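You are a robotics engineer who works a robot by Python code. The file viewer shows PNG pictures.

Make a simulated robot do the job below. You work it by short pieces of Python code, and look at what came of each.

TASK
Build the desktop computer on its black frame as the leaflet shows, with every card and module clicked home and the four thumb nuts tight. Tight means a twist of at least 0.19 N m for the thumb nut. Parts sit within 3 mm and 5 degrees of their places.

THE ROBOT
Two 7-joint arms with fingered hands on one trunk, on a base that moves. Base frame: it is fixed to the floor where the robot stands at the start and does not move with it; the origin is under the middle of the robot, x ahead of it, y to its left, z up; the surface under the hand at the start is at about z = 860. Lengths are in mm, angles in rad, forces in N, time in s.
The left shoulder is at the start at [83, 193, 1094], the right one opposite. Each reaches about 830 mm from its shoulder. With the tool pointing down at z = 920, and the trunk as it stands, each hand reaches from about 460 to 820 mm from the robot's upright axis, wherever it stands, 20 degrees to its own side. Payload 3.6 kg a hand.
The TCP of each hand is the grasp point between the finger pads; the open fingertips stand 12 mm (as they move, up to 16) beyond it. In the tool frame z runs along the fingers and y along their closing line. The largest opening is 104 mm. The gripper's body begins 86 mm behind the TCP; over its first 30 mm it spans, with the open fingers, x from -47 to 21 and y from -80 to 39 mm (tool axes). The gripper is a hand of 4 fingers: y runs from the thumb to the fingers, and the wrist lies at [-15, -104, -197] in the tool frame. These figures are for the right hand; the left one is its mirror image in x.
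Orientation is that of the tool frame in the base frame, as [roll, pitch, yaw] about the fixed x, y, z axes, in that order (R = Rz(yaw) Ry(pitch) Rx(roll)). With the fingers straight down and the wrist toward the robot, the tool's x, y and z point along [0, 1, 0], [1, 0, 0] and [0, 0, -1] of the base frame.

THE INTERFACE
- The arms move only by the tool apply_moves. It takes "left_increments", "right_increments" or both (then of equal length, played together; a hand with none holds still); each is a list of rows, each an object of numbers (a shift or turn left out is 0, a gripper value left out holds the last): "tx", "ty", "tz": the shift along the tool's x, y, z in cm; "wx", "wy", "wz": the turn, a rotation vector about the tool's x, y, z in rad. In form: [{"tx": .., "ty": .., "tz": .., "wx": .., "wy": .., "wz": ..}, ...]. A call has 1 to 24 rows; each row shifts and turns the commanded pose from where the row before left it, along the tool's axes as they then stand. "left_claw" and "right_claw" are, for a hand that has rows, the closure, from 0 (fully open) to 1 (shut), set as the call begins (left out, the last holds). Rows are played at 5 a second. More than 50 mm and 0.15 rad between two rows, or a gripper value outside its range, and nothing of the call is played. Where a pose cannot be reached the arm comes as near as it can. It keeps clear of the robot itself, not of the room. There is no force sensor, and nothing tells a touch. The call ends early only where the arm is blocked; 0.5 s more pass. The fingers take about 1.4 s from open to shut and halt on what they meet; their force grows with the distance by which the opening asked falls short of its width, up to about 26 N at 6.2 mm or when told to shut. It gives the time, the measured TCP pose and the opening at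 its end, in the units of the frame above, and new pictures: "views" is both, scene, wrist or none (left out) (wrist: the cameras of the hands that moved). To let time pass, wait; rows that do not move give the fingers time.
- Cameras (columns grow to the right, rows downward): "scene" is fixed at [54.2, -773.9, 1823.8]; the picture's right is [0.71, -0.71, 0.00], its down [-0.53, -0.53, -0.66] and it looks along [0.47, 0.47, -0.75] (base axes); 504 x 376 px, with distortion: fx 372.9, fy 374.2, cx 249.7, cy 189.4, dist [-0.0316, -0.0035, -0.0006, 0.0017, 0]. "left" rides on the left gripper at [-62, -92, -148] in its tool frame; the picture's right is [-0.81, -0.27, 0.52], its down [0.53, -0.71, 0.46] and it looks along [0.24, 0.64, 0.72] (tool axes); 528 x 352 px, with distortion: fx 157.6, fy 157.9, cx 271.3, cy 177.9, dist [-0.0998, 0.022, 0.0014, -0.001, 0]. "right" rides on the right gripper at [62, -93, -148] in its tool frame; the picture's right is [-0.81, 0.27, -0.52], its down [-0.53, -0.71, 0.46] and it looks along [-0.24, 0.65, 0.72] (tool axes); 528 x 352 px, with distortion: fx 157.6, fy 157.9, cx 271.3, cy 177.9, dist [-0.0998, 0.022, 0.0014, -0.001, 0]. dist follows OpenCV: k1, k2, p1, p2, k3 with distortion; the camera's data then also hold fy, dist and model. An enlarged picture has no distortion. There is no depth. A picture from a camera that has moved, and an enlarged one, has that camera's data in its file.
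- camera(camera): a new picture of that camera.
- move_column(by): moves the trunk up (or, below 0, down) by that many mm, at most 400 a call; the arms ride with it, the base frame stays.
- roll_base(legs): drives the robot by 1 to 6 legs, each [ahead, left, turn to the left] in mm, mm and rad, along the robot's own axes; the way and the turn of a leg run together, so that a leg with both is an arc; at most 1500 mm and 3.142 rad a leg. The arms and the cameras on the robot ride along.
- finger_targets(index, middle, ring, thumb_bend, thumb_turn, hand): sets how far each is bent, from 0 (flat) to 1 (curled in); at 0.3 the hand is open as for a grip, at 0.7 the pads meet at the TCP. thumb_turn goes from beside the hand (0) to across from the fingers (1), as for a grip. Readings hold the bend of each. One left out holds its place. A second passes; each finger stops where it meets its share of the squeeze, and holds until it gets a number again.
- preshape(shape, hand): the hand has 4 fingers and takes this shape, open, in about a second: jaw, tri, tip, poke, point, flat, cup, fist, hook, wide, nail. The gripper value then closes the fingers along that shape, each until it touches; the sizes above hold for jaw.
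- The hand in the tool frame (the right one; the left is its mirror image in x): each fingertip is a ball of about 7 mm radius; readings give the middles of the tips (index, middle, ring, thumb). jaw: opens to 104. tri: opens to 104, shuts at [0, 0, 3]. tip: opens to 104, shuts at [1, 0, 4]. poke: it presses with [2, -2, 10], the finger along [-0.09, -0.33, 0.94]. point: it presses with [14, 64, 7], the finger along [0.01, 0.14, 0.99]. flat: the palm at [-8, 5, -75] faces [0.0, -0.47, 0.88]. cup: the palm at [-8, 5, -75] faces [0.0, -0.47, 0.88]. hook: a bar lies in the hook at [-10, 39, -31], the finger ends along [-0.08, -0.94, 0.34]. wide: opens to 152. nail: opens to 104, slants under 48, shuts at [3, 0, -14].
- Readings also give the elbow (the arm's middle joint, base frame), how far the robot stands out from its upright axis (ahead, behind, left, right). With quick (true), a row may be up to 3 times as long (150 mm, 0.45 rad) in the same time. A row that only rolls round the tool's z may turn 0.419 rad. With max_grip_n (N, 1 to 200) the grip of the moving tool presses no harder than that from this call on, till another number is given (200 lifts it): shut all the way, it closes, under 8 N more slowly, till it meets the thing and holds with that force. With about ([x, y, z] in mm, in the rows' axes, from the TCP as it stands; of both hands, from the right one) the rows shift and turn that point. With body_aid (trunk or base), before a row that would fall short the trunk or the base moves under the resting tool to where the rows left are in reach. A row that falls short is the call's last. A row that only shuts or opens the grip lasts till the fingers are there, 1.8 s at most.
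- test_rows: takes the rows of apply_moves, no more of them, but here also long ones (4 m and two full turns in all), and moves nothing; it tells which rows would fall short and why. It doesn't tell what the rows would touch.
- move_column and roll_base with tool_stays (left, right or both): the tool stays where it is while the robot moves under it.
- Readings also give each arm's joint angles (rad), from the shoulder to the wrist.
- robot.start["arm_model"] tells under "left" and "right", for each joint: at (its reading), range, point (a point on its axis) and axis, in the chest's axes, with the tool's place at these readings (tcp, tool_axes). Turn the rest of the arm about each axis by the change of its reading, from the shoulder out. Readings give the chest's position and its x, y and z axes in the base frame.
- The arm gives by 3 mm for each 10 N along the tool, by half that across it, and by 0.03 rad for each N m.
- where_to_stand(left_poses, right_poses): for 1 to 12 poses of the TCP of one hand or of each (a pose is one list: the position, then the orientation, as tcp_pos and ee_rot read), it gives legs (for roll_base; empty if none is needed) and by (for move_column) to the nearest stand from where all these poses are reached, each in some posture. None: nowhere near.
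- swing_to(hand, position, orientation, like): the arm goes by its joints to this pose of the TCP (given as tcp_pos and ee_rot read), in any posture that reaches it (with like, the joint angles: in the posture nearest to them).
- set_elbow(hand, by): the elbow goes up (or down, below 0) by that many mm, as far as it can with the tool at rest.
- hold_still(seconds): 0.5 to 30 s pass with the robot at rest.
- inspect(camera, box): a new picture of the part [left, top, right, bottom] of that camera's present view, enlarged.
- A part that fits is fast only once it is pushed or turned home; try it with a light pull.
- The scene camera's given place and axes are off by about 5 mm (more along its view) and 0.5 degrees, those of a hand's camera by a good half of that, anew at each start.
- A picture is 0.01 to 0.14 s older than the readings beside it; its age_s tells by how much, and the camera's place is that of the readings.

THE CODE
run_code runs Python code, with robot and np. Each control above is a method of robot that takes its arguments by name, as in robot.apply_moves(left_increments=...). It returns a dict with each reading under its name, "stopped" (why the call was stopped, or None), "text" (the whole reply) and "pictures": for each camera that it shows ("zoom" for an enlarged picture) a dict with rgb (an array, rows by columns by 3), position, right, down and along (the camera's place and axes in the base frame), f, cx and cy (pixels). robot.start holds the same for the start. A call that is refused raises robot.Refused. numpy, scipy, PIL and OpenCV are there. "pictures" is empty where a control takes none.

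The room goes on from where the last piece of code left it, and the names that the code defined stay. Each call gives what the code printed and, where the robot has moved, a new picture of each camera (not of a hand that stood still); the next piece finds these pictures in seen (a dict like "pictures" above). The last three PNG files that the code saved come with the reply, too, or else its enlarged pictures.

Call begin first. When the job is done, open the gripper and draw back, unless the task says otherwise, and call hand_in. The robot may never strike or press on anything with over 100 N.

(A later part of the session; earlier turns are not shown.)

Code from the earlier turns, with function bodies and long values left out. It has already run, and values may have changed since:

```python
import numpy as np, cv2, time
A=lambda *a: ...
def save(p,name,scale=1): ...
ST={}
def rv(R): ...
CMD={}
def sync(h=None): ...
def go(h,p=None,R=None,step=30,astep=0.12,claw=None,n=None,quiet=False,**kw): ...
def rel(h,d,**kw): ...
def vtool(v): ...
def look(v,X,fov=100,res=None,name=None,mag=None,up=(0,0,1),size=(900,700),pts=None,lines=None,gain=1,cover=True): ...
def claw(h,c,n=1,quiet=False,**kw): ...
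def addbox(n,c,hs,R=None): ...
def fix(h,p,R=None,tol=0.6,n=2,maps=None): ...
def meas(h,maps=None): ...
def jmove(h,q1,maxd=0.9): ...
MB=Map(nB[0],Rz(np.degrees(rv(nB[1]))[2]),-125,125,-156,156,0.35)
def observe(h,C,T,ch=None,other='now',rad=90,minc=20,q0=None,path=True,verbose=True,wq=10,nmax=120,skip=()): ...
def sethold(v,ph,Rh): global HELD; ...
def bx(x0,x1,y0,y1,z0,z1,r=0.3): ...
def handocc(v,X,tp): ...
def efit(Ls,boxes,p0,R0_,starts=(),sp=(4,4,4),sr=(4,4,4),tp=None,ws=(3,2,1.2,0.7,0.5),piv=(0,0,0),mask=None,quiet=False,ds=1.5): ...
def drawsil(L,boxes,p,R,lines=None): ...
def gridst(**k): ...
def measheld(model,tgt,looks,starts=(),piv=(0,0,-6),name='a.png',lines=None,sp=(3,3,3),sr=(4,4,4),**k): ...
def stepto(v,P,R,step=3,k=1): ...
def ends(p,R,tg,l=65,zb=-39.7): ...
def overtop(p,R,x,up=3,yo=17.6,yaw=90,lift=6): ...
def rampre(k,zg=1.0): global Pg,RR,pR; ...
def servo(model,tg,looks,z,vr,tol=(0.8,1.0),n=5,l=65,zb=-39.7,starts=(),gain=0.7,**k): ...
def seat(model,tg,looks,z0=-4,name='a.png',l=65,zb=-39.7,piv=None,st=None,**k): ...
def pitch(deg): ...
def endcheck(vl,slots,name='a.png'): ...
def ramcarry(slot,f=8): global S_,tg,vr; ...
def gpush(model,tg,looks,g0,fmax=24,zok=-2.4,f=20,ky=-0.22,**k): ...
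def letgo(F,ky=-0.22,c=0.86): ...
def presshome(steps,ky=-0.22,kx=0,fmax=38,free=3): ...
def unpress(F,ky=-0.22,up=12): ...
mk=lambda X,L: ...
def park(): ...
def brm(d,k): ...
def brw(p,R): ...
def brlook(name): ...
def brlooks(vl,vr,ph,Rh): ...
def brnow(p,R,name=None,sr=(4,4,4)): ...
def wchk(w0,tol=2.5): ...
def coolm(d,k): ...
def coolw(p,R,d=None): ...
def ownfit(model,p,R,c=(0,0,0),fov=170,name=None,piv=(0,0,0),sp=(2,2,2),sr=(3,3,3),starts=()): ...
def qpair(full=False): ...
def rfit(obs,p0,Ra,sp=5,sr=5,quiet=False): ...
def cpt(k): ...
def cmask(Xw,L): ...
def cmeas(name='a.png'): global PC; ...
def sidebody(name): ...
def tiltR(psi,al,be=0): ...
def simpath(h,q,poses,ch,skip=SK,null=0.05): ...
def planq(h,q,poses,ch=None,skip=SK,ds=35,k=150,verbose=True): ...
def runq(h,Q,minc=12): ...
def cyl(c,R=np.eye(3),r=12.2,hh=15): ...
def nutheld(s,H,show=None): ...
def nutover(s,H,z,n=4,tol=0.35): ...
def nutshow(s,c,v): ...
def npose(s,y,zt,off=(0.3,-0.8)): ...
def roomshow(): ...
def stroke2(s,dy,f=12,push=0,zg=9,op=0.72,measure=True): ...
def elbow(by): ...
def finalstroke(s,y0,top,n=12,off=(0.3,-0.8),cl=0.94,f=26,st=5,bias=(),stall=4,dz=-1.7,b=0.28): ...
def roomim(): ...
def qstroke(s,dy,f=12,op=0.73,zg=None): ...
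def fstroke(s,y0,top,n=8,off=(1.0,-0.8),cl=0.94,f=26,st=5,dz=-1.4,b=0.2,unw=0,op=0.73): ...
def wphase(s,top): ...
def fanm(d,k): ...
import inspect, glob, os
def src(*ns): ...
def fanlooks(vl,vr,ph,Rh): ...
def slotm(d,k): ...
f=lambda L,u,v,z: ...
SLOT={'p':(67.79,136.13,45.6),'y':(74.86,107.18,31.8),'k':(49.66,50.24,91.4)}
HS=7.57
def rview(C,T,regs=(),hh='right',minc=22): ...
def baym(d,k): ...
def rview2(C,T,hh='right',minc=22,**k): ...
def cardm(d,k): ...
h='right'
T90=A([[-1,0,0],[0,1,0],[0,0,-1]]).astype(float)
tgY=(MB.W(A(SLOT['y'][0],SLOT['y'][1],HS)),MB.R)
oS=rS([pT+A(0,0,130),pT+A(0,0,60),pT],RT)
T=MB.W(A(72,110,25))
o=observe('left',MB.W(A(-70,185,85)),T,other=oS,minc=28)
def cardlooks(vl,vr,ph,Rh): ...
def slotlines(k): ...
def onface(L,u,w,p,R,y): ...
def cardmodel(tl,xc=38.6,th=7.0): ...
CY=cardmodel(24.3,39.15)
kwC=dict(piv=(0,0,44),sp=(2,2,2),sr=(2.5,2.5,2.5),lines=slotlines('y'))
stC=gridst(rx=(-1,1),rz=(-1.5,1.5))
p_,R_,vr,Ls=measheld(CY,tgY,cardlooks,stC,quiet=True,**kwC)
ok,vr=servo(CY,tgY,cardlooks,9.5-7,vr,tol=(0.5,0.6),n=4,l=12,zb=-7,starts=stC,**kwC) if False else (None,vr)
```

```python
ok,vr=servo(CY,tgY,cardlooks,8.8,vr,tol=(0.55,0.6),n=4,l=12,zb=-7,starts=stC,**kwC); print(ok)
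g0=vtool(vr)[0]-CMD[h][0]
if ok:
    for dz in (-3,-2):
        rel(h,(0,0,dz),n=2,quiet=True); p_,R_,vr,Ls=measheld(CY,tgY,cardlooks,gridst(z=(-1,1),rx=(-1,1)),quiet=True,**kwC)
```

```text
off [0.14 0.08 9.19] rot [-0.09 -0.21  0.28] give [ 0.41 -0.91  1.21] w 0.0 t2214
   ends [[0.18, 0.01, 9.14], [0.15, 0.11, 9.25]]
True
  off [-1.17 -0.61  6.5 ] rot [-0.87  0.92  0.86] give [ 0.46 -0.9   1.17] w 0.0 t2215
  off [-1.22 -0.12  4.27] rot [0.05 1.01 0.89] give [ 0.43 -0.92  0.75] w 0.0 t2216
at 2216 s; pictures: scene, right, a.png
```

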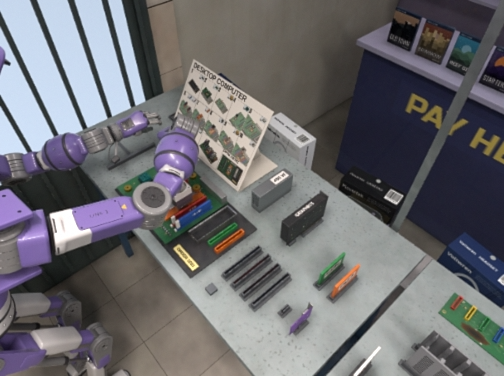

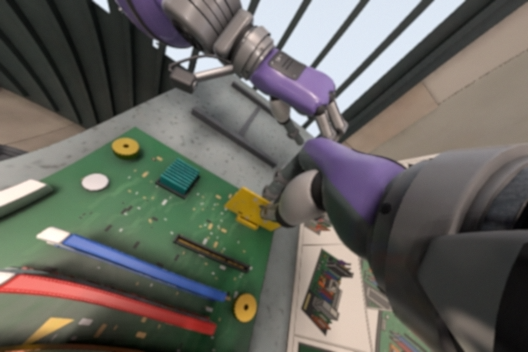

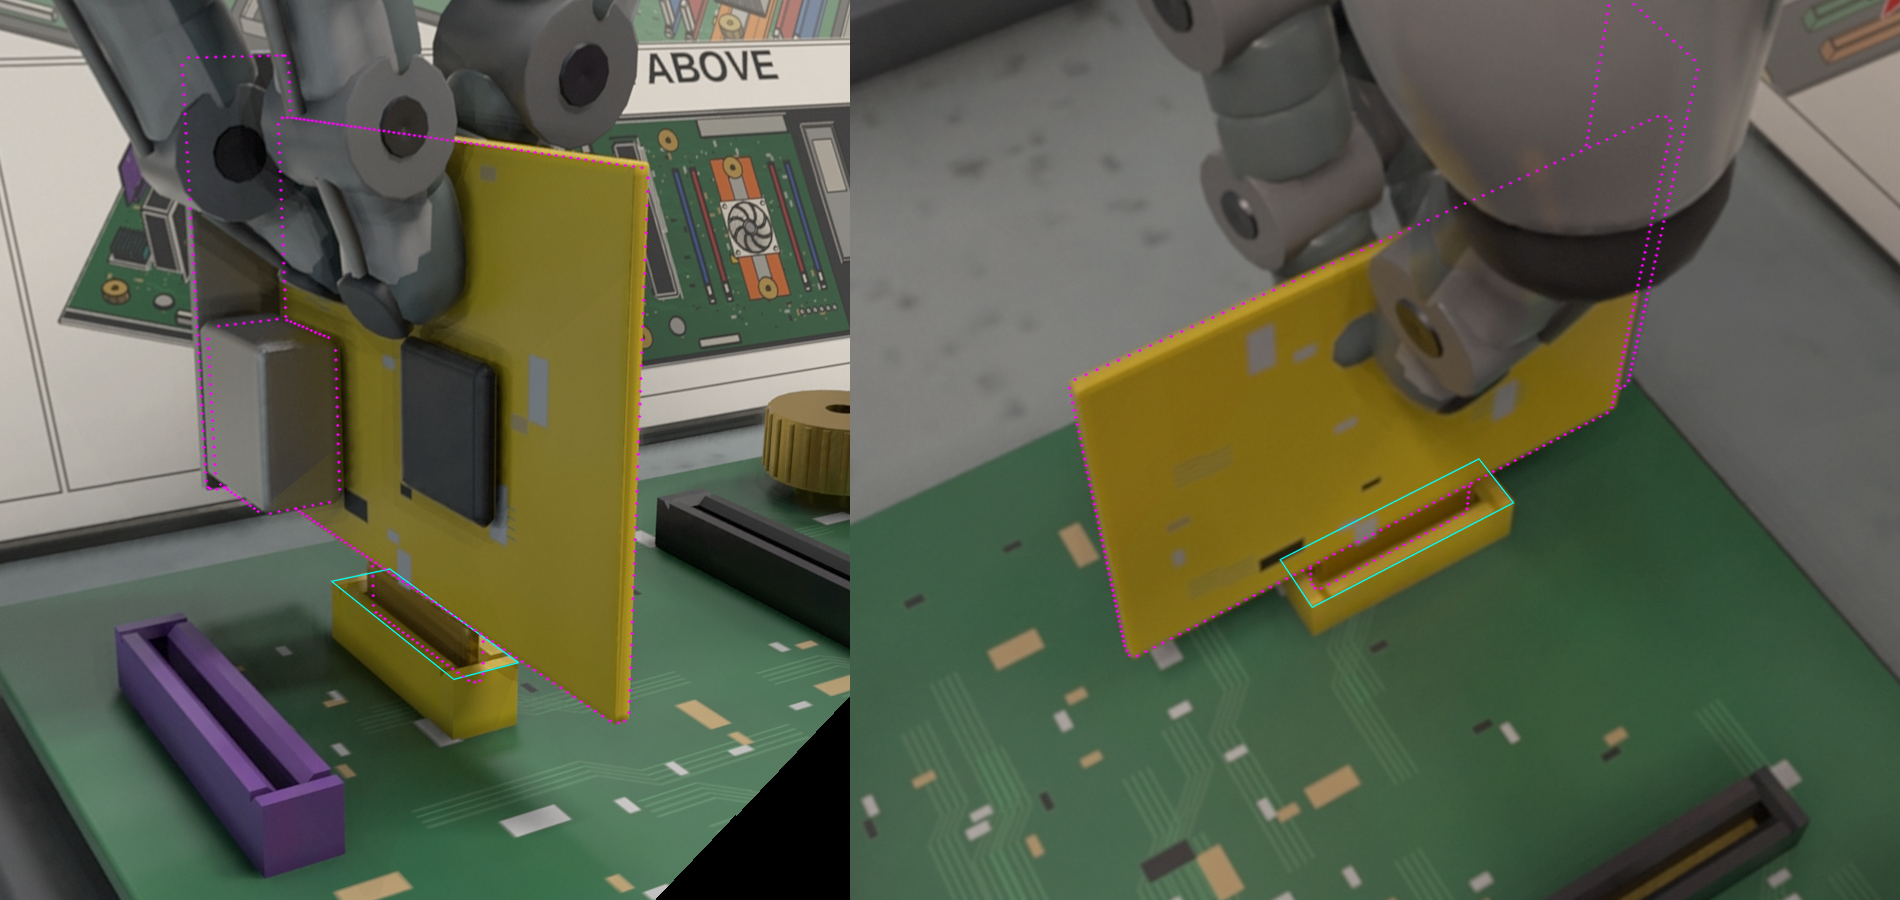

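```python
def cstep(model,tg,looks,d,g0,kw,st=gridst(z=(-1,1),rx=(-1,1))):
    rel(h,MB.R@A(*d),n=1,quiet=True); p,R,vr,Ls=measheld(model,tg,looks,st,quiet=True,**kw)
    F=(vtool(vr)[0]-CMD[h][0]-g0)/0.3; print('    F',F.round(1),'grip z %.1f'%(vtool(vr)[0][2]-p[2]),A(ST[h+'_fingertips'])[[0,1,3]].tolist()); return p,R,vr,Ls,F[2]
for d in [(0.6,0,-2),(0,-0.2,-2),(0,-0.4,-2)]:
    p_,R_,vr,Ls,F=cstep(CY,tgY,cardlooks,d,g0,kwC)
    if F>9: break
```

```text
off [-0.41 -0.31  2.16] rot [0.59 0.84 0.62] give [ 0.6  -1.43  0.48] w 0.0 t2216
    F [ 0.6 -1.7 -2.4] grip z 45.6 [[8.0, 3.7, 3.3], [-10.3, 5.9, 4.3], [0.3, -4.6, 3.5]]
  off [-0.46 -0.31  1.3 ] rot [1.77 1.46 0.79] give [ 0.92 -1.71  1.44] w 0.0 t2217
    F [ 1.7 -2.7  0.8] grip z 45.4 [[8.0, 3.7, 3.3], [-9.0, 4.8, 2.9], [0.3, -4.6, 3.5]]
  off [-1.03 -0.12  0.9 ] rot [-0.12  0.04  0.79] give [-0.04  0.33  2.76] w 0.0 t2217
    F [-1.5  4.1  5.2] grip z 45.1 [[8.0, 3.7, 3.3], [-9.0, 4.8, 2.9], [0.3, -4.6, 3.5]]
at 2217 s; pictures: scene, right, a.png
```

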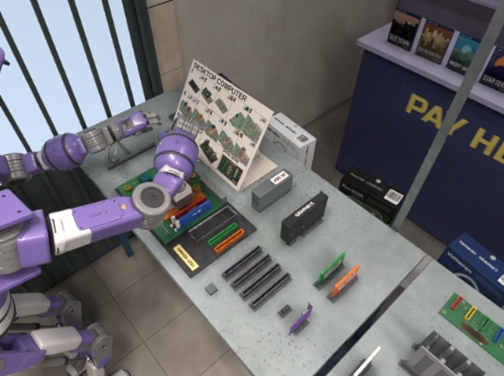

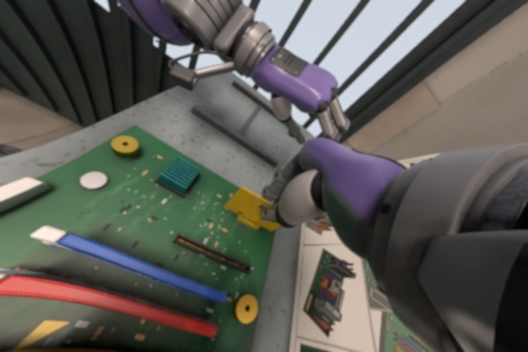

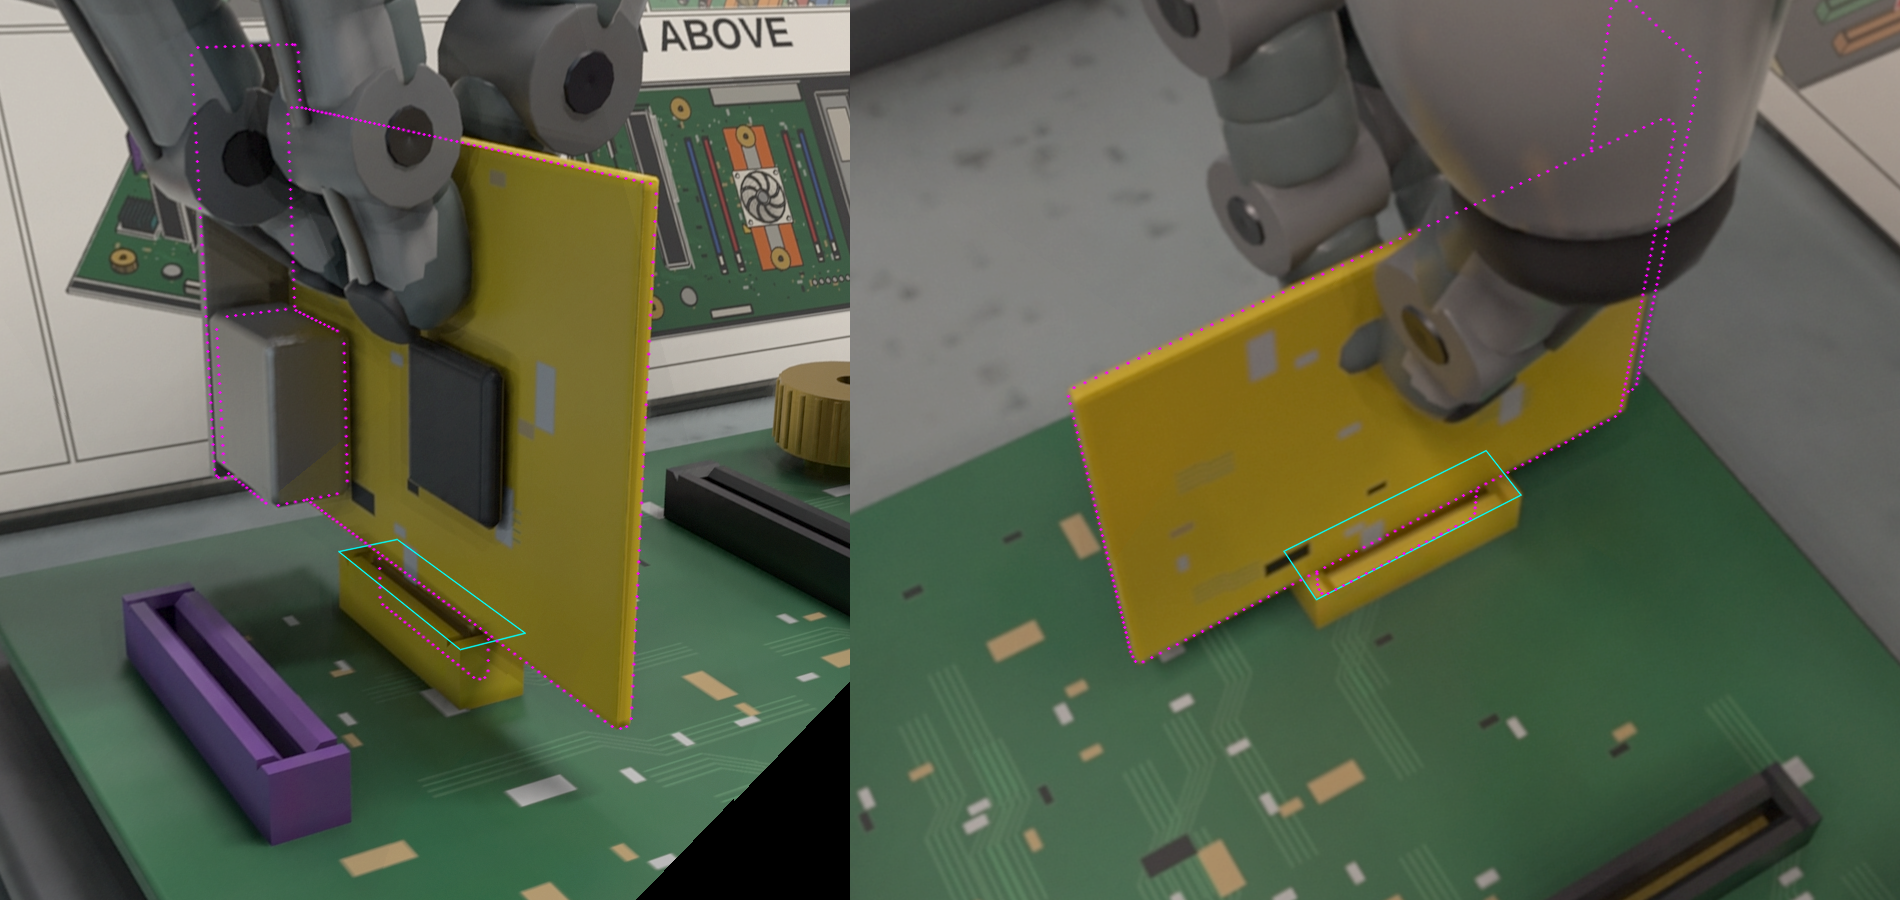

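```python
for d in [(0.3,-0.3,-1.5),(0,-0.3,-1.5),(0,-0.3,-1.5)]:
    p_,R_,vr,Ls,F=cstep(CY,tgY,cardlooks,d,g0,kwC)
    if F>16: break
```

```text
off [-0.99 -0.12  0.93] rot [-0.11 -0.04  0.81] give [-0.24  0.41  3.89] w 0.0 t2218
    F [-2.2  4.4  8.9] grip z 44.7 [[8.0, 3.7, 3.3], [-9.0, 4.8, 2.9], [0.3, -4.6, 3.5]]
  off [-1.02 -0.1   0.95] rot [-0.08 -0.07  0.82] give [-0.19  0.6   4.96] w 0.0 t2218
    F [-2.   5.  12.5] grip z 44.3 [[8.0, 3.7, 3.3], [-9.0, 4.8, 2.9], [0.7, -5.5, 1.9]]
  off [-0.98 -0.14  1.  ] rot [-0.09 -0.15  0.79] give [-0.01  0.87  5.95] w 0.0 t2219
    F [-1.4  6.  15.8] grip z 43.7 [[8.0, 3.7, 3.3], [-9.0, 4.8, 2.9], [0.7, -5.5, 1.9]]
at 2219 s; pictures: scene, a.png
```

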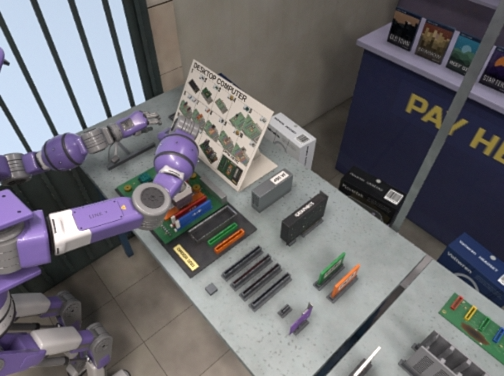

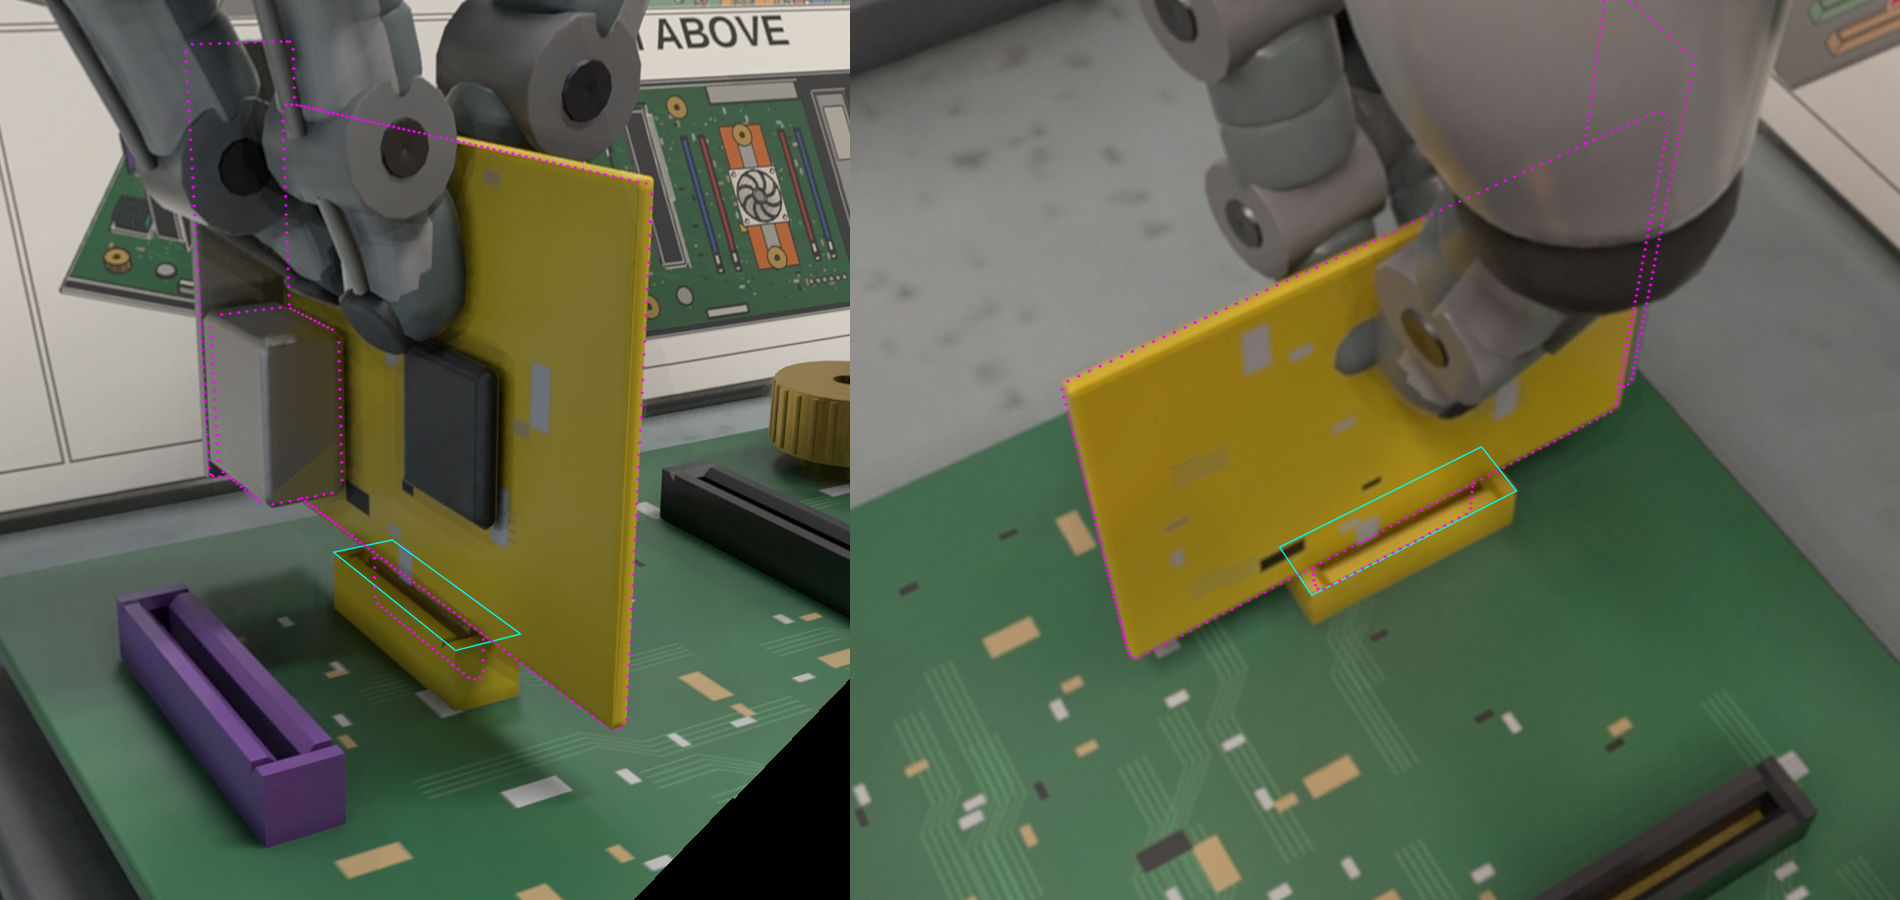

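```python
for d in [(0,0.6,3),(0,0.6,2.5),(0,0.2,1.5),(0,0.2,1.2),(0,0,1.0)]:
    p_,R_,vr,Ls,F=cstep(CY,tgY,cardlooks,d,g0,kwC)
    if F<-6 or (tgY[1].T@(p_-tgY[0]))[2]>1.8: break
```

```text
off [-0.98 -0.14  0.98] rot [-0.12 -0.11  0.84] give [0.34 0.39 3.01] w 0.0 t2219
    F [-0.2  4.3  6. ] grip z 43.8 [[8.0, 3.7, 3.3], [-9.0, 4.8, 2.9], [0.7, -5.5, 1.9]]
  off [-1.05 -0.11  1.01] rot [-0.03 -0.09  0.83] give [-0.03 -0.29  1.01] w 0.0 t2220
    F [-1.5  2.1 -0.7] grip z 44.3 [[8.0, 3.7, 3.3], [-9.5, 6.1, 3.0], [0.7, -5.5, 1.9]]
  off [-1.03 -0.12  1.03] rot [-0.09 -0.13  0.84] give [ 0.13 -0.38 -0.04] w 0.0 t2220
    F [-0.9  1.8 -4.2] grip z 44.7 [[8.0, 3.7, 3.3], [-8.4, 4.6, 4.0], [0.3, -4.8, 2.8]]
  off [-1.06 -0.14  0.96] rot [-0.08 -0.    0.87] give [ 0.06 -0.33 -1.12] w 0.0 t2220
    F [-1.2  1.9 -7.8] grip z 44.9 [[8.0, 3.7, 3.3], [-8.4, 4.6, 4.0], [0.3, -4.8, 2.8]]
at 2220 s; pictures: scene, a.png
```

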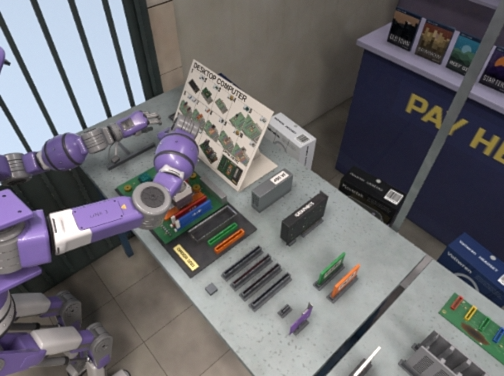

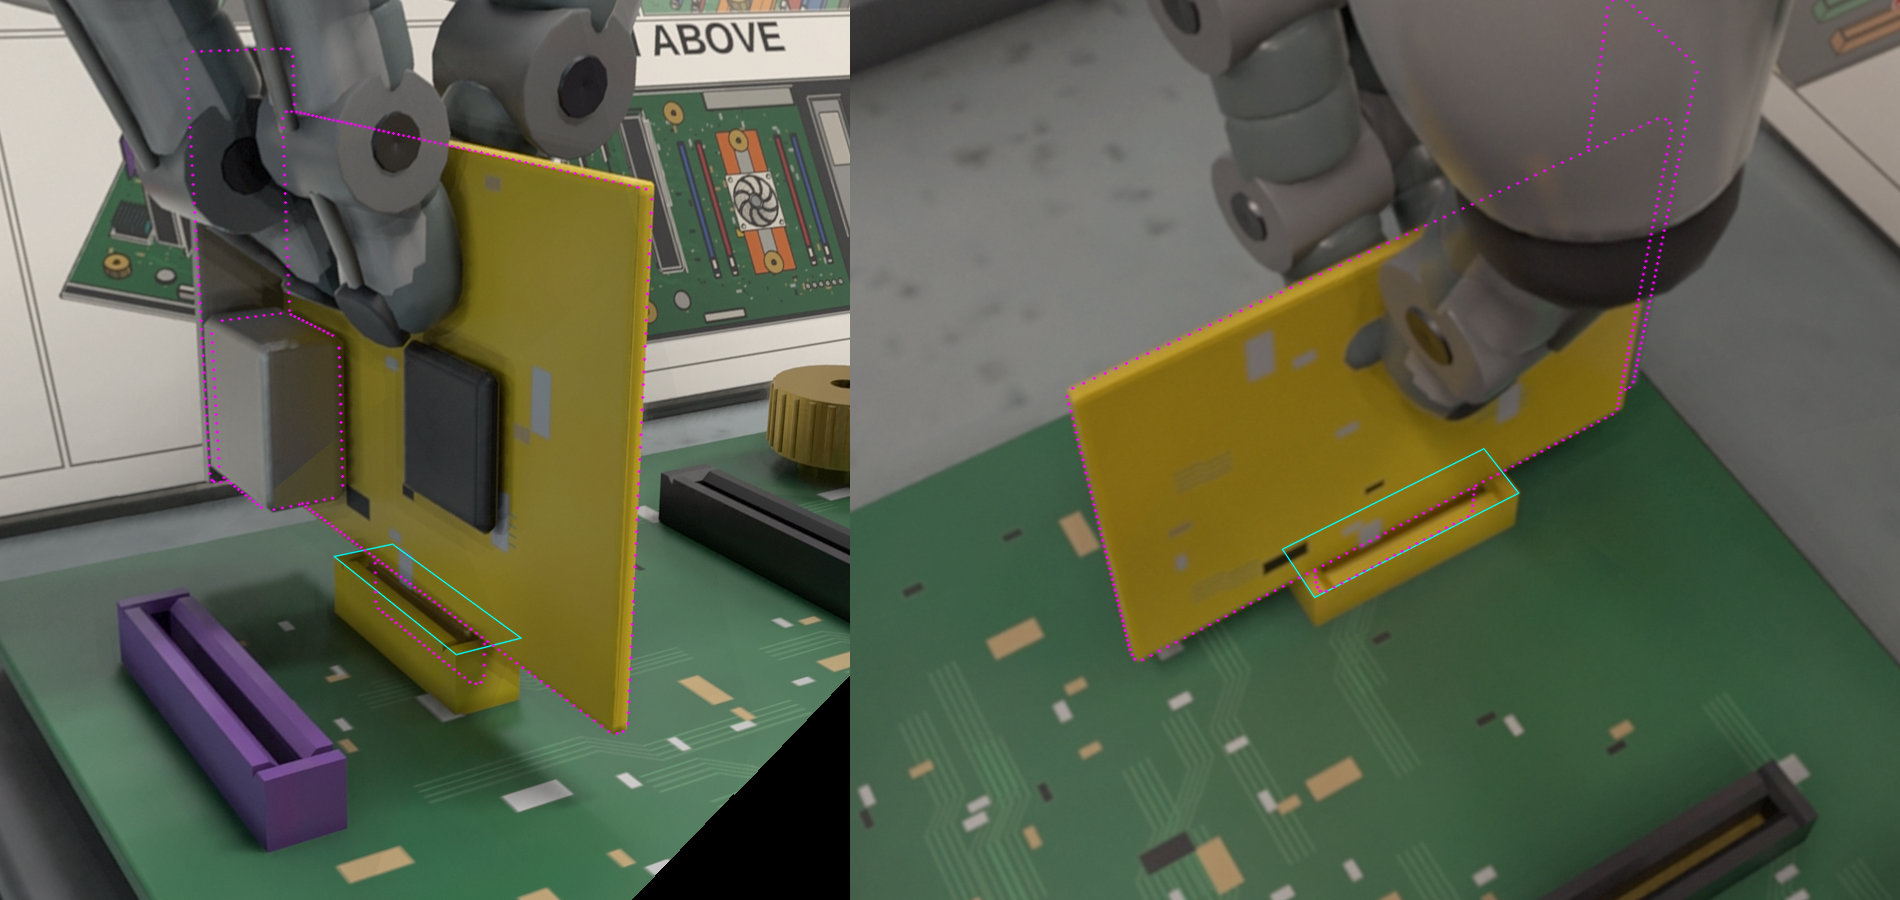

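```python
rel(h,MB.R@A(0,-0.6,-2.8),n=1,quiet=True)
claw(h,0.84,n=3,max_grip_n=200,quiet=True); print(ST['right_width'])
rel(h,(0,0,34),step=6,quiet=True)
vl,vr=qpair(); Ls=cardlooks(vl,vr,p_,R_)
pYs,RYs=efit(Ls,CY,p_,R_,gridst(y=(-.5,.5)),tp=vtool(vr),piv=(0,0,20),sp=(1,1,1),sr=(1.5,1.5,1.5),ws=(1.5,1,0.7,0.5),quiet=True); print(tgY[1].T@(pYs-tgY[0]),np.degrees(rv(tgY[1].T@RYs)))
save(np.hstack([drawsil(L,CY,pYs,RYs) for L in Ls]),'a.png')
addbox('ycard',MB.W(A(74,113,35)),(39,8,35),MB.R)
import os; print([f for f in os.listdir('.') if not f.endswith('zoom.png')][:80])
```

```text
15.5
[-1.077 -0.094  0.925] [-0.436  0.047  1.127]
['leaf2.png', 'now.json', 'lib13.py', '.link', 'lib9.py', 'lib3.py', 'leaf.png', 'frame.png', '.new', 'lib12.py', 'lib27.py', 'lib23.py', 'lib18.py', 'a.png', 'b.txt', 'lib4.py', '.mark', 'lib8.py', 'lib24.py', 'c.png', 'lib11.py', 'lib21.py', '.shown', 'lib10.py', 'lib6.py', 'board.png', 'z.png', 'lib15.py', 'right_s.png', 'lib20.py', 'lib14.py', 'lib2.py', 'printed.txt', 'leaf3.png', 'right_r.png', 'lib5.py', 'lib25.py', 'lib26.py', 'lib28.py', 'lib7.py', 'pics', 'lib16.py', 'lib1.py', 'c.txt', 'a.txt', 'lib17.py', 'lib22.py', 'lib19.py', 'b.png']
at 2224 s; pictures: scene, right, a.png
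```

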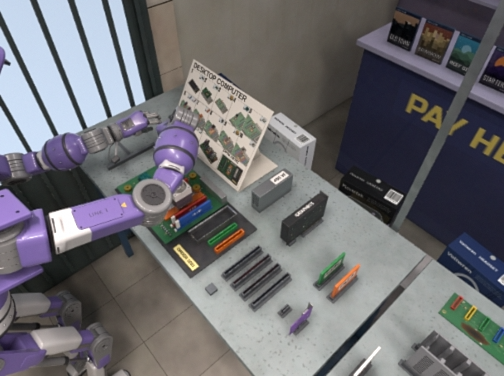

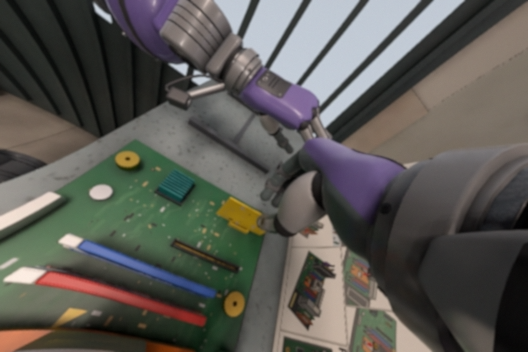

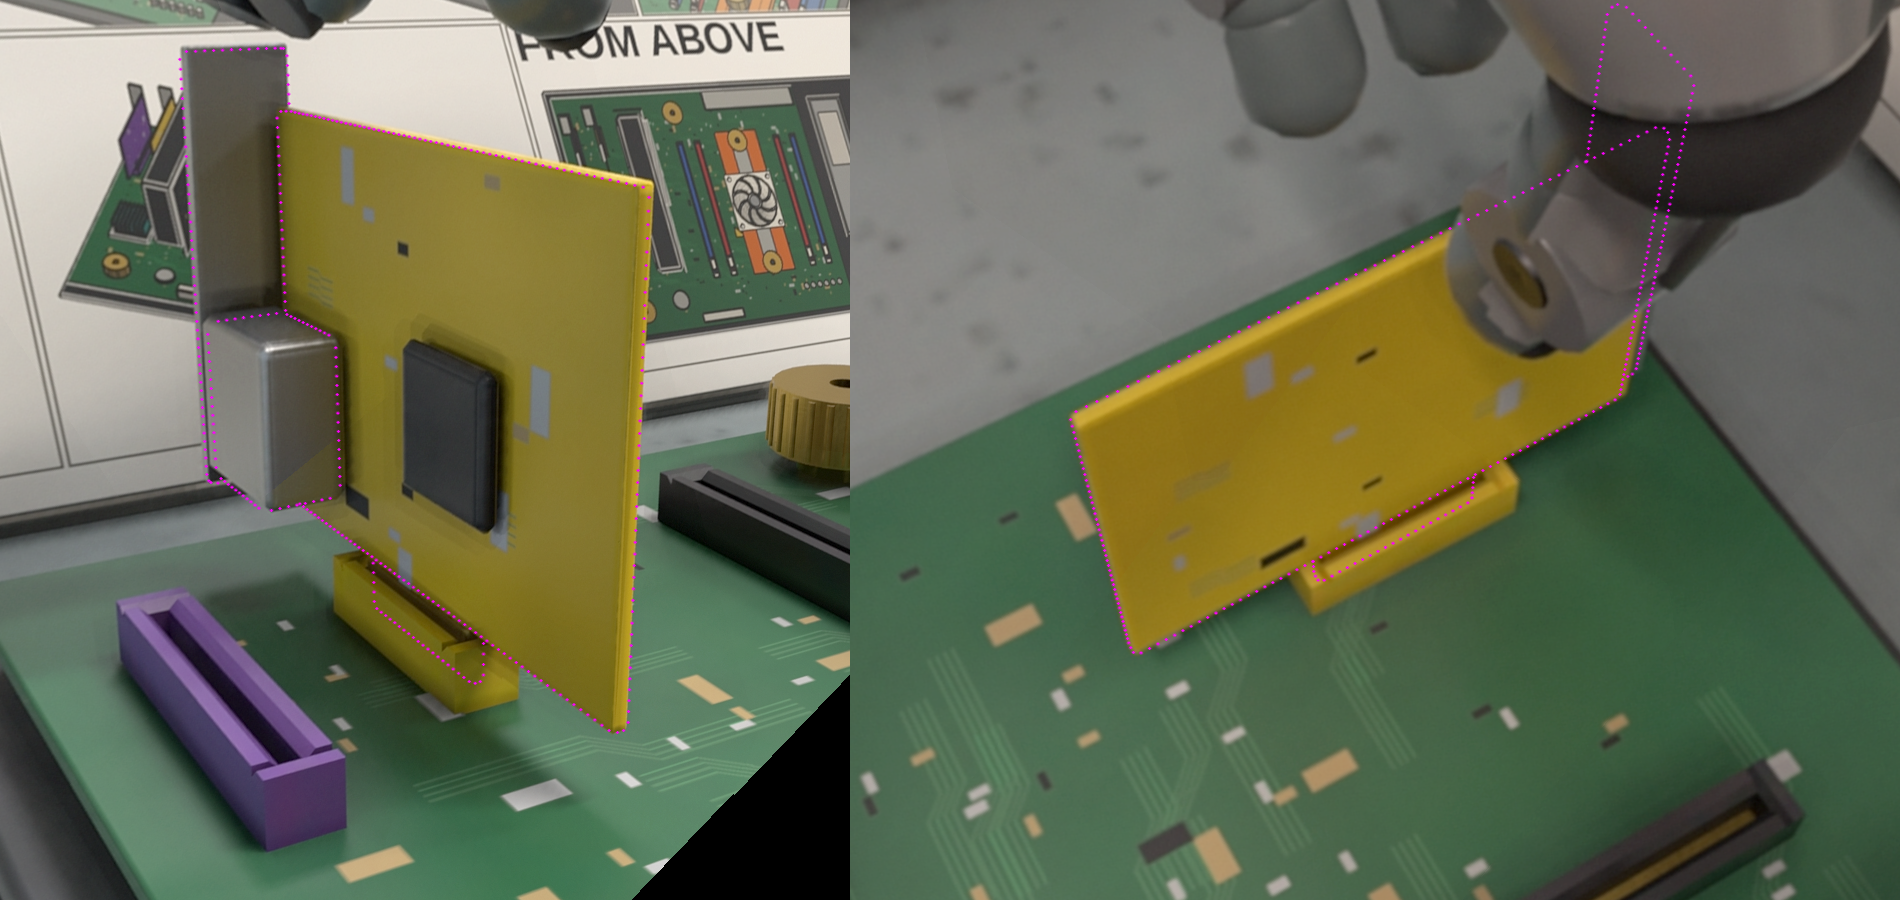

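```python
claw(h,0.8,n=2,quiet=True); print(ST['right_fingertips'])
RGb=MB.R@T90
def topress(top,yo=17.3,up=3):
    p=top+MB.R@A(0,-yo,11.8+up); go(h,CMD[h][0]+(p+A(0,0,6)-meas(h,[MB])[0]),RGb,step=8,quiet=True)
    rel(h,(0,0,-6),step=4,quiet=True); fix(h,p,None,tol=0.7,n=2,maps=[MB]); return meas(h,[MB])[0]-CMD[h][0]
def pstep(model,tg,looks,p0,R0,d,g0,name='a.png',**k):
    rel(h,MB.R@A(*d),n=1,quiet=True); vl,vr=qpair(); Ls=looks(vl,vr,p0,R0)
    p,R=efit(Ls,model,p0,R0,gridst(z=(-1,1)),tp=vtool(vr),sp=(1,1,2),sr=(2,2,2),ws=(1.5,1,0.7,0.5),quiet=True,**k)
    F=(vtool(vr)[0]-CMD[h][0]-g0)/0.3; print('off',(tg[1].T@(p-tg[0])).round(2),'rot',np.degrees(rv(tg[1].T@R)).round(2),'F',F.round(1),'tcp',(MB.R.T@(vtool(vr)[0]-MB.p)).round(1),A(ST[h+'_fingertips'])[[0,1]].tolist())
    if name: save(np.hstack([drawsil(L,model,p,R) for L in Ls]),name)
    return p,R,F[2]
g0=topress(pYs+RYs@A(1,0,53.9))
cardlooks2=lambda vl,vr,ph,Rh:[look(vl,ph+Rh@A(0,0,28),100,size=(850,900),gain=1.3),look(vr,ph+Rh@A(-3,0,22),130,size=(1050,900),gain=1.3)]
p_,R_,F=pstep(CY,tgY,cardlooks2,pYs,RYs,(0,0,-3.5),g0,piv=(0,0,0))
```

```text
[[9.0, 16.4, 4.0], [-9.4, 17.6, 3.8], [-25.2, -6.3, -55.3], [-0.1, -17.7, 3.6]]
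fix right [-0.56 -0.06 -0.09]  q [ 1.74  0.37 -1.16  1.02  1.68 -1.26 -0.88]
off [-1.15 -0.03  0.88] rot [-0.39  0.16  1.25] F [0.1 1.7 5.6] tcp [74.4 90.8 75.2] [[8.0, 16.9, 4.3], [-9.4, 17.6, 3.8]]
at 2228 s; pictures: scene, right, a.png
```

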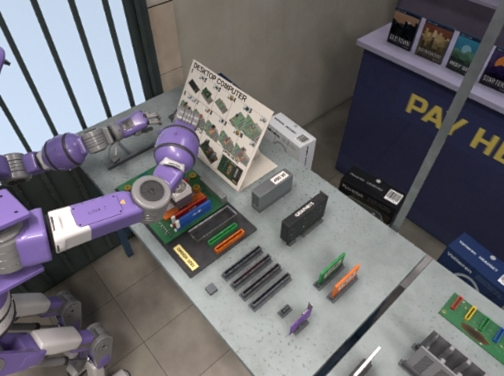

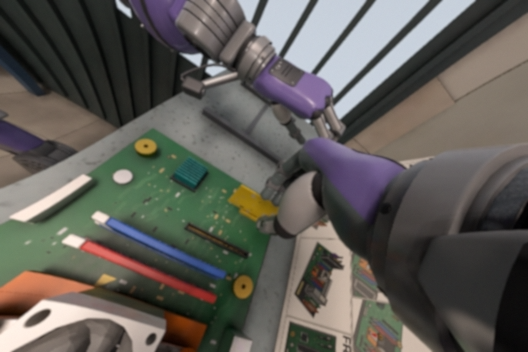

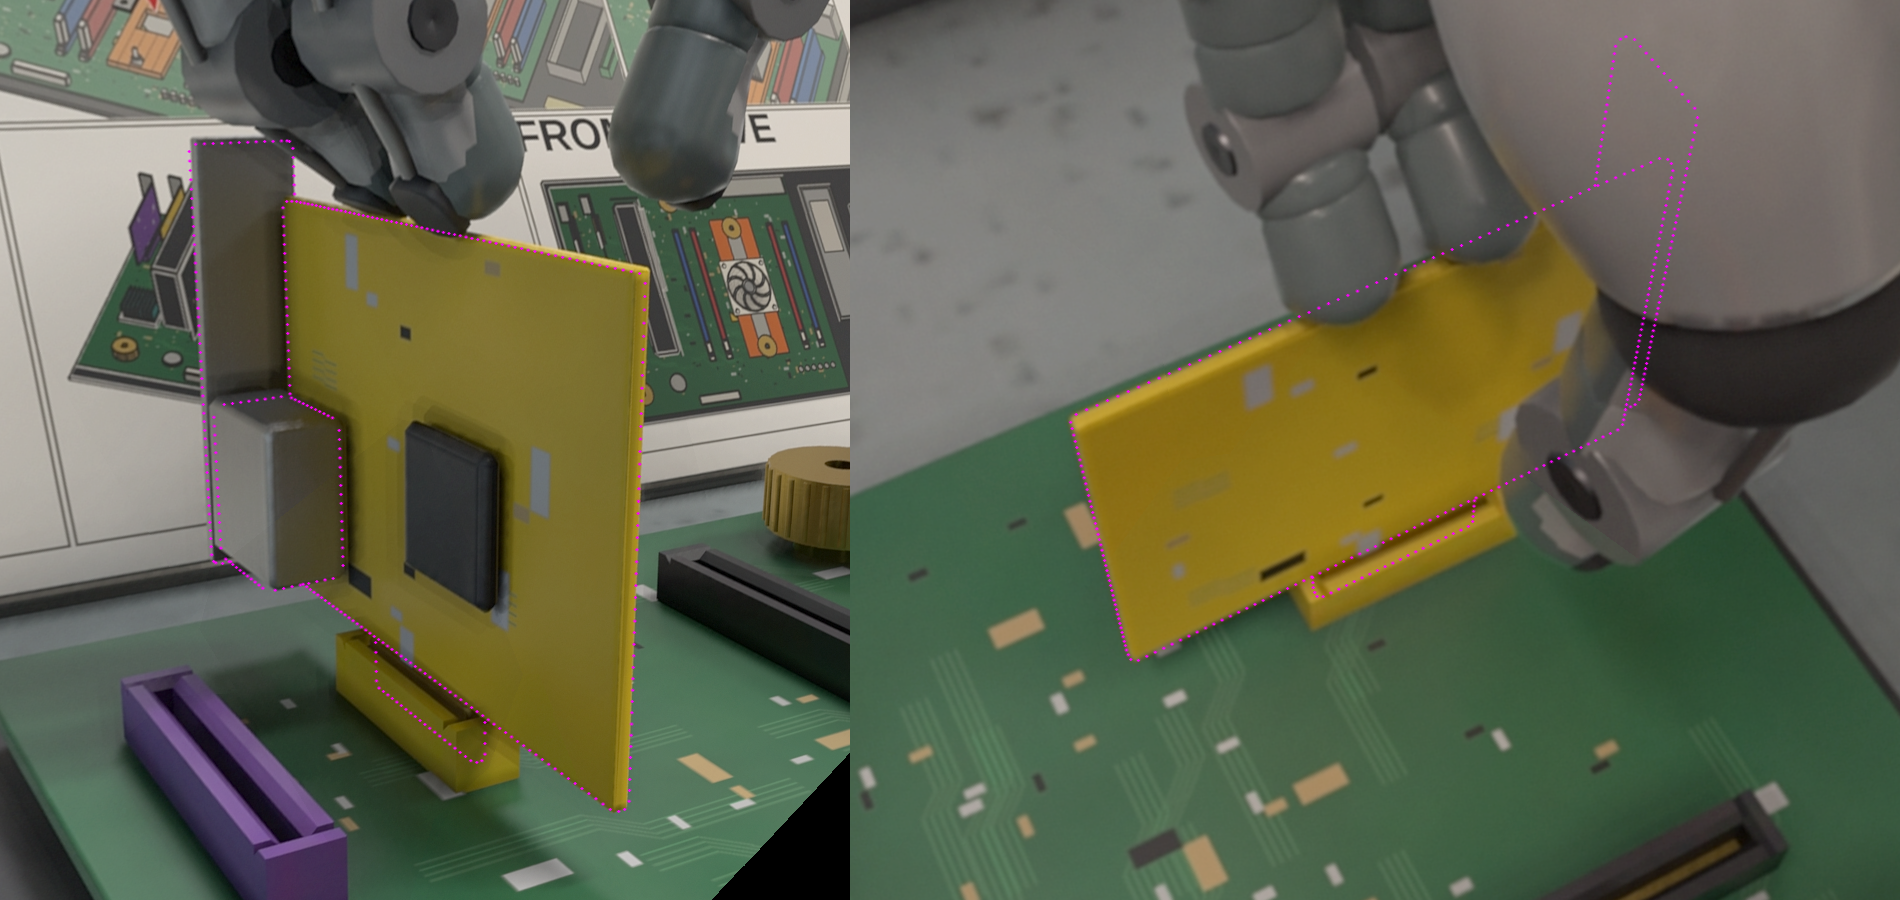

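```python
for i in range(4):
    p_,R_,F=pstep(CY,tgY,cardlooks2,pYs,RYs,(0,-0.6,-2.2),g0,piv=(0,0,0))
    if F>26: break
```

```text
off [-1.15 -0.02  0.88] rot [-0.39  0.15  1.24] F [-0.8  4.8 11.4] tcp [74.1 91.1 74.8] [[8.0, 16.9, 4.3], [-9.4, 17.6, 3.8]]
off [-1.1 -0.   0.9] rot [-0.36  0.09  1.29] F [ 0.6  4.9 18.7] tcp [74.5 90.6 74.8] [[9.2, 16.6, 4.1], [-9.0, 17.5, 3.8]]
off [-1.13 -0.03  0.88] rot [-0.36  0.14  1.25] F [ 0.9  7.  25.8] tcp [74.5 90.6 74.7] [[9.2, 16.6, 4.1], [-9.0, 17.5, 3.8]]
off [-1.14  0.01  0.87] rot [-0.28  0.15  1.29] F [ 1.   9.2 33.5] tcp [74.5 90.7 74.8] [[9.2, 16.6, 4.1], [-9.0, 17.5, 3.8]]
at 2229 s; pictures: scene, a.png
```

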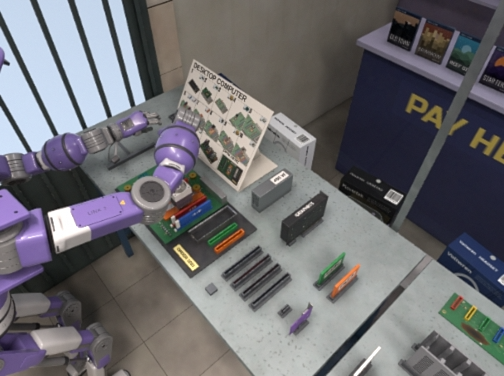

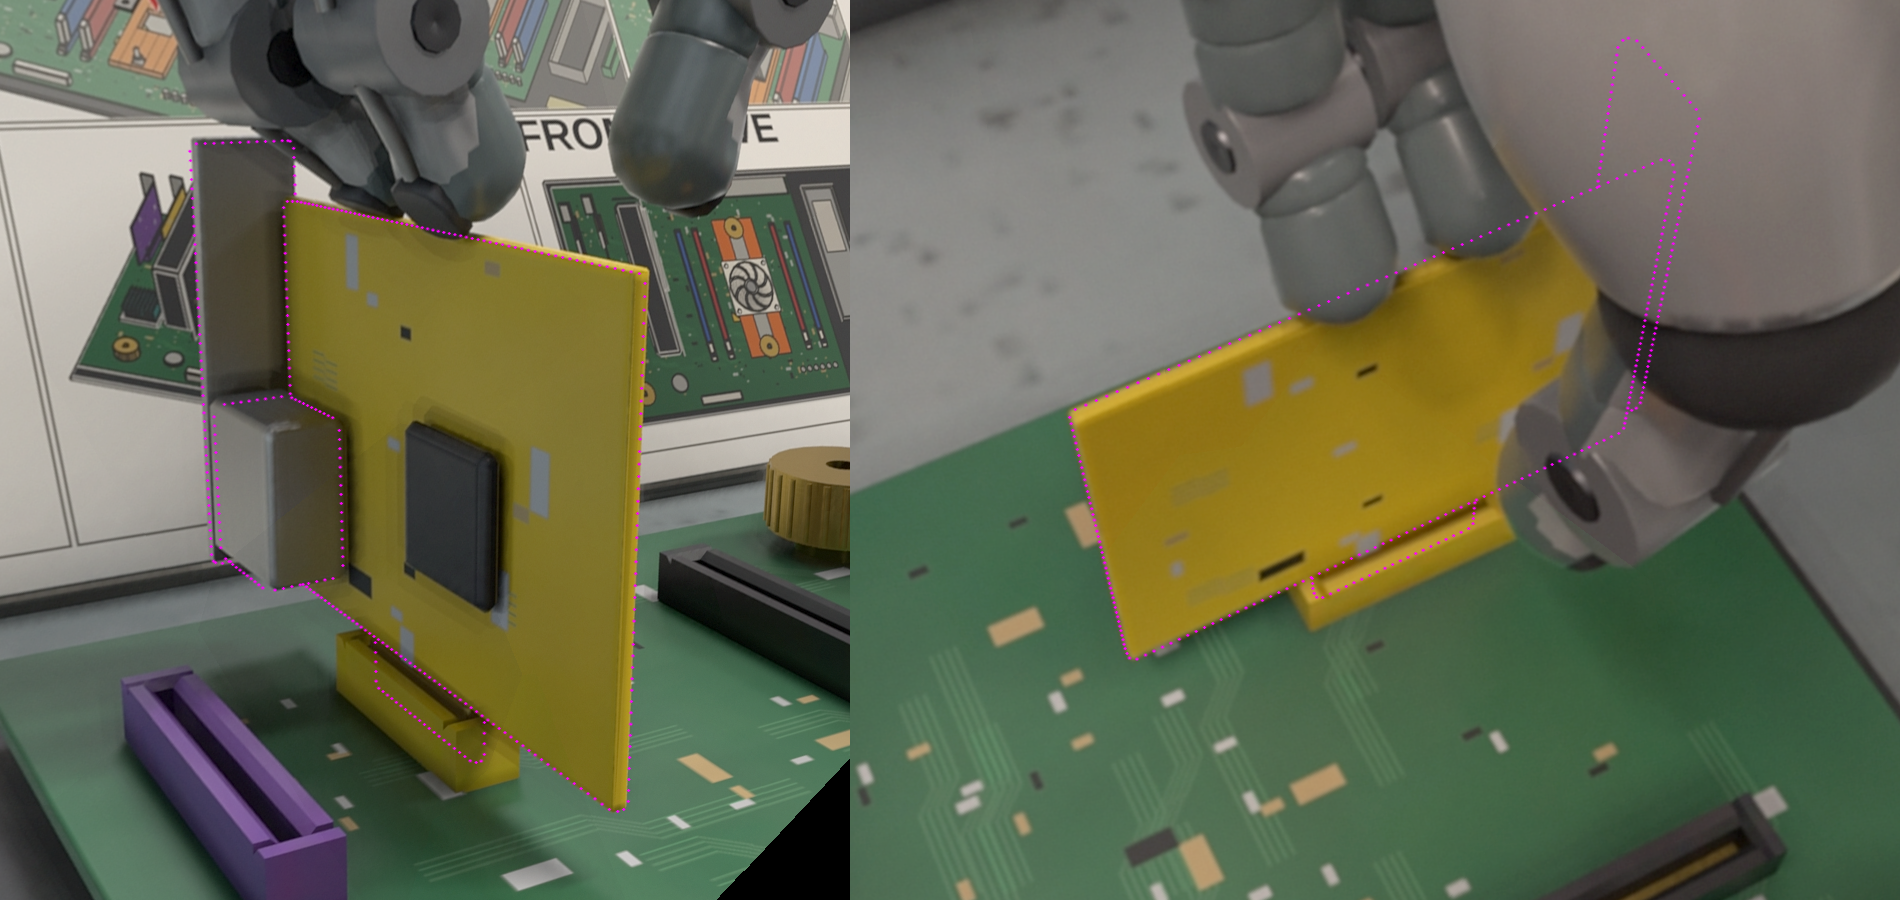

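```python
rel(h,MB.R@A(0,2.4,10),step=4,quiet=True); rel(h,(0,0,45),step=15,quiet=True)
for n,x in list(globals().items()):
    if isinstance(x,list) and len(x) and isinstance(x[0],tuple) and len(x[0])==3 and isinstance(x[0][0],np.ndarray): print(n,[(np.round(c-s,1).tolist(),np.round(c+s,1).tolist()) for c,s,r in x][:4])
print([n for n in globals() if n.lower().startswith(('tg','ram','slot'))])
for n in globals().copy():
    if n.startswith('tg') and isinstance(globals()[n],tuple): print(n,(MB.R.T@(globals()[n][0]-MB.p)).round(2))
import dis
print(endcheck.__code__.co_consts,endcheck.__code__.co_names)
```

```text
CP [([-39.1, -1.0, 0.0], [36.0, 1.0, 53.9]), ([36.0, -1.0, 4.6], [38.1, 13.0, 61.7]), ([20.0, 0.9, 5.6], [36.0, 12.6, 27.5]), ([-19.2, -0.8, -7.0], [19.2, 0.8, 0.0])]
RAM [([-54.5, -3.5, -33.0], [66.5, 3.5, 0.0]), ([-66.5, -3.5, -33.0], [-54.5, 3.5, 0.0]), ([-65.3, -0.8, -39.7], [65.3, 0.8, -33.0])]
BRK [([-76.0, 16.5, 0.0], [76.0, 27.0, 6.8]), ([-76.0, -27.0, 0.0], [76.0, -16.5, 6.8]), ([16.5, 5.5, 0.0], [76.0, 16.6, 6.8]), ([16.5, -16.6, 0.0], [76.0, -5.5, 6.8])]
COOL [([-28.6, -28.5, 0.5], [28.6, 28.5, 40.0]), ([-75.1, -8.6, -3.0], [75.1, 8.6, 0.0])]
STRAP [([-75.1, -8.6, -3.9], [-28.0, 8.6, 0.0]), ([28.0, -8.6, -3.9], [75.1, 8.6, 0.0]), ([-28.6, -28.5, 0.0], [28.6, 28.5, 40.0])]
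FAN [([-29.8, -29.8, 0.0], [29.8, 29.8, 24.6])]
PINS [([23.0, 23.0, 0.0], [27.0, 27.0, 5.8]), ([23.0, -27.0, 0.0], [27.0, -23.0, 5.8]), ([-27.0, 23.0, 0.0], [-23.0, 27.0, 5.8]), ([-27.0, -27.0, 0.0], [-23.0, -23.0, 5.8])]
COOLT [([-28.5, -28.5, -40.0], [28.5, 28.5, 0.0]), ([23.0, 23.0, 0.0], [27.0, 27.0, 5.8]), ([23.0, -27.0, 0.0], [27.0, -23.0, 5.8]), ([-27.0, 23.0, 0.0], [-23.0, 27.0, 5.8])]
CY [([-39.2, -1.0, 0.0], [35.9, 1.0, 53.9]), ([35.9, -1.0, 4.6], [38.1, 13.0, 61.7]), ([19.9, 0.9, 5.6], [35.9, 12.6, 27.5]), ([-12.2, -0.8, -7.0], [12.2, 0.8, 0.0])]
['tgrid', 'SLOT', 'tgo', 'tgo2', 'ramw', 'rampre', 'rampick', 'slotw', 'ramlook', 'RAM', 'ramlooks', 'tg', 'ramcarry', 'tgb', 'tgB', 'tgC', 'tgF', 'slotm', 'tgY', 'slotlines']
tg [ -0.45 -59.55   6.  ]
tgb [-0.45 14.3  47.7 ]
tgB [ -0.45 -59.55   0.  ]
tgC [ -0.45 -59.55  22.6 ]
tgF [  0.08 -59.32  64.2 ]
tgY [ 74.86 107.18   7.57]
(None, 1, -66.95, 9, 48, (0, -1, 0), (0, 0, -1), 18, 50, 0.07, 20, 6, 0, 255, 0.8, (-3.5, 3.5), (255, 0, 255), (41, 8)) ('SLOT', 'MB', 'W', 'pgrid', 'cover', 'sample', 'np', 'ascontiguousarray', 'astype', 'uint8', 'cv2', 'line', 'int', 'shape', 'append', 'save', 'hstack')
at 2232 s; pictures: scene, right
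```

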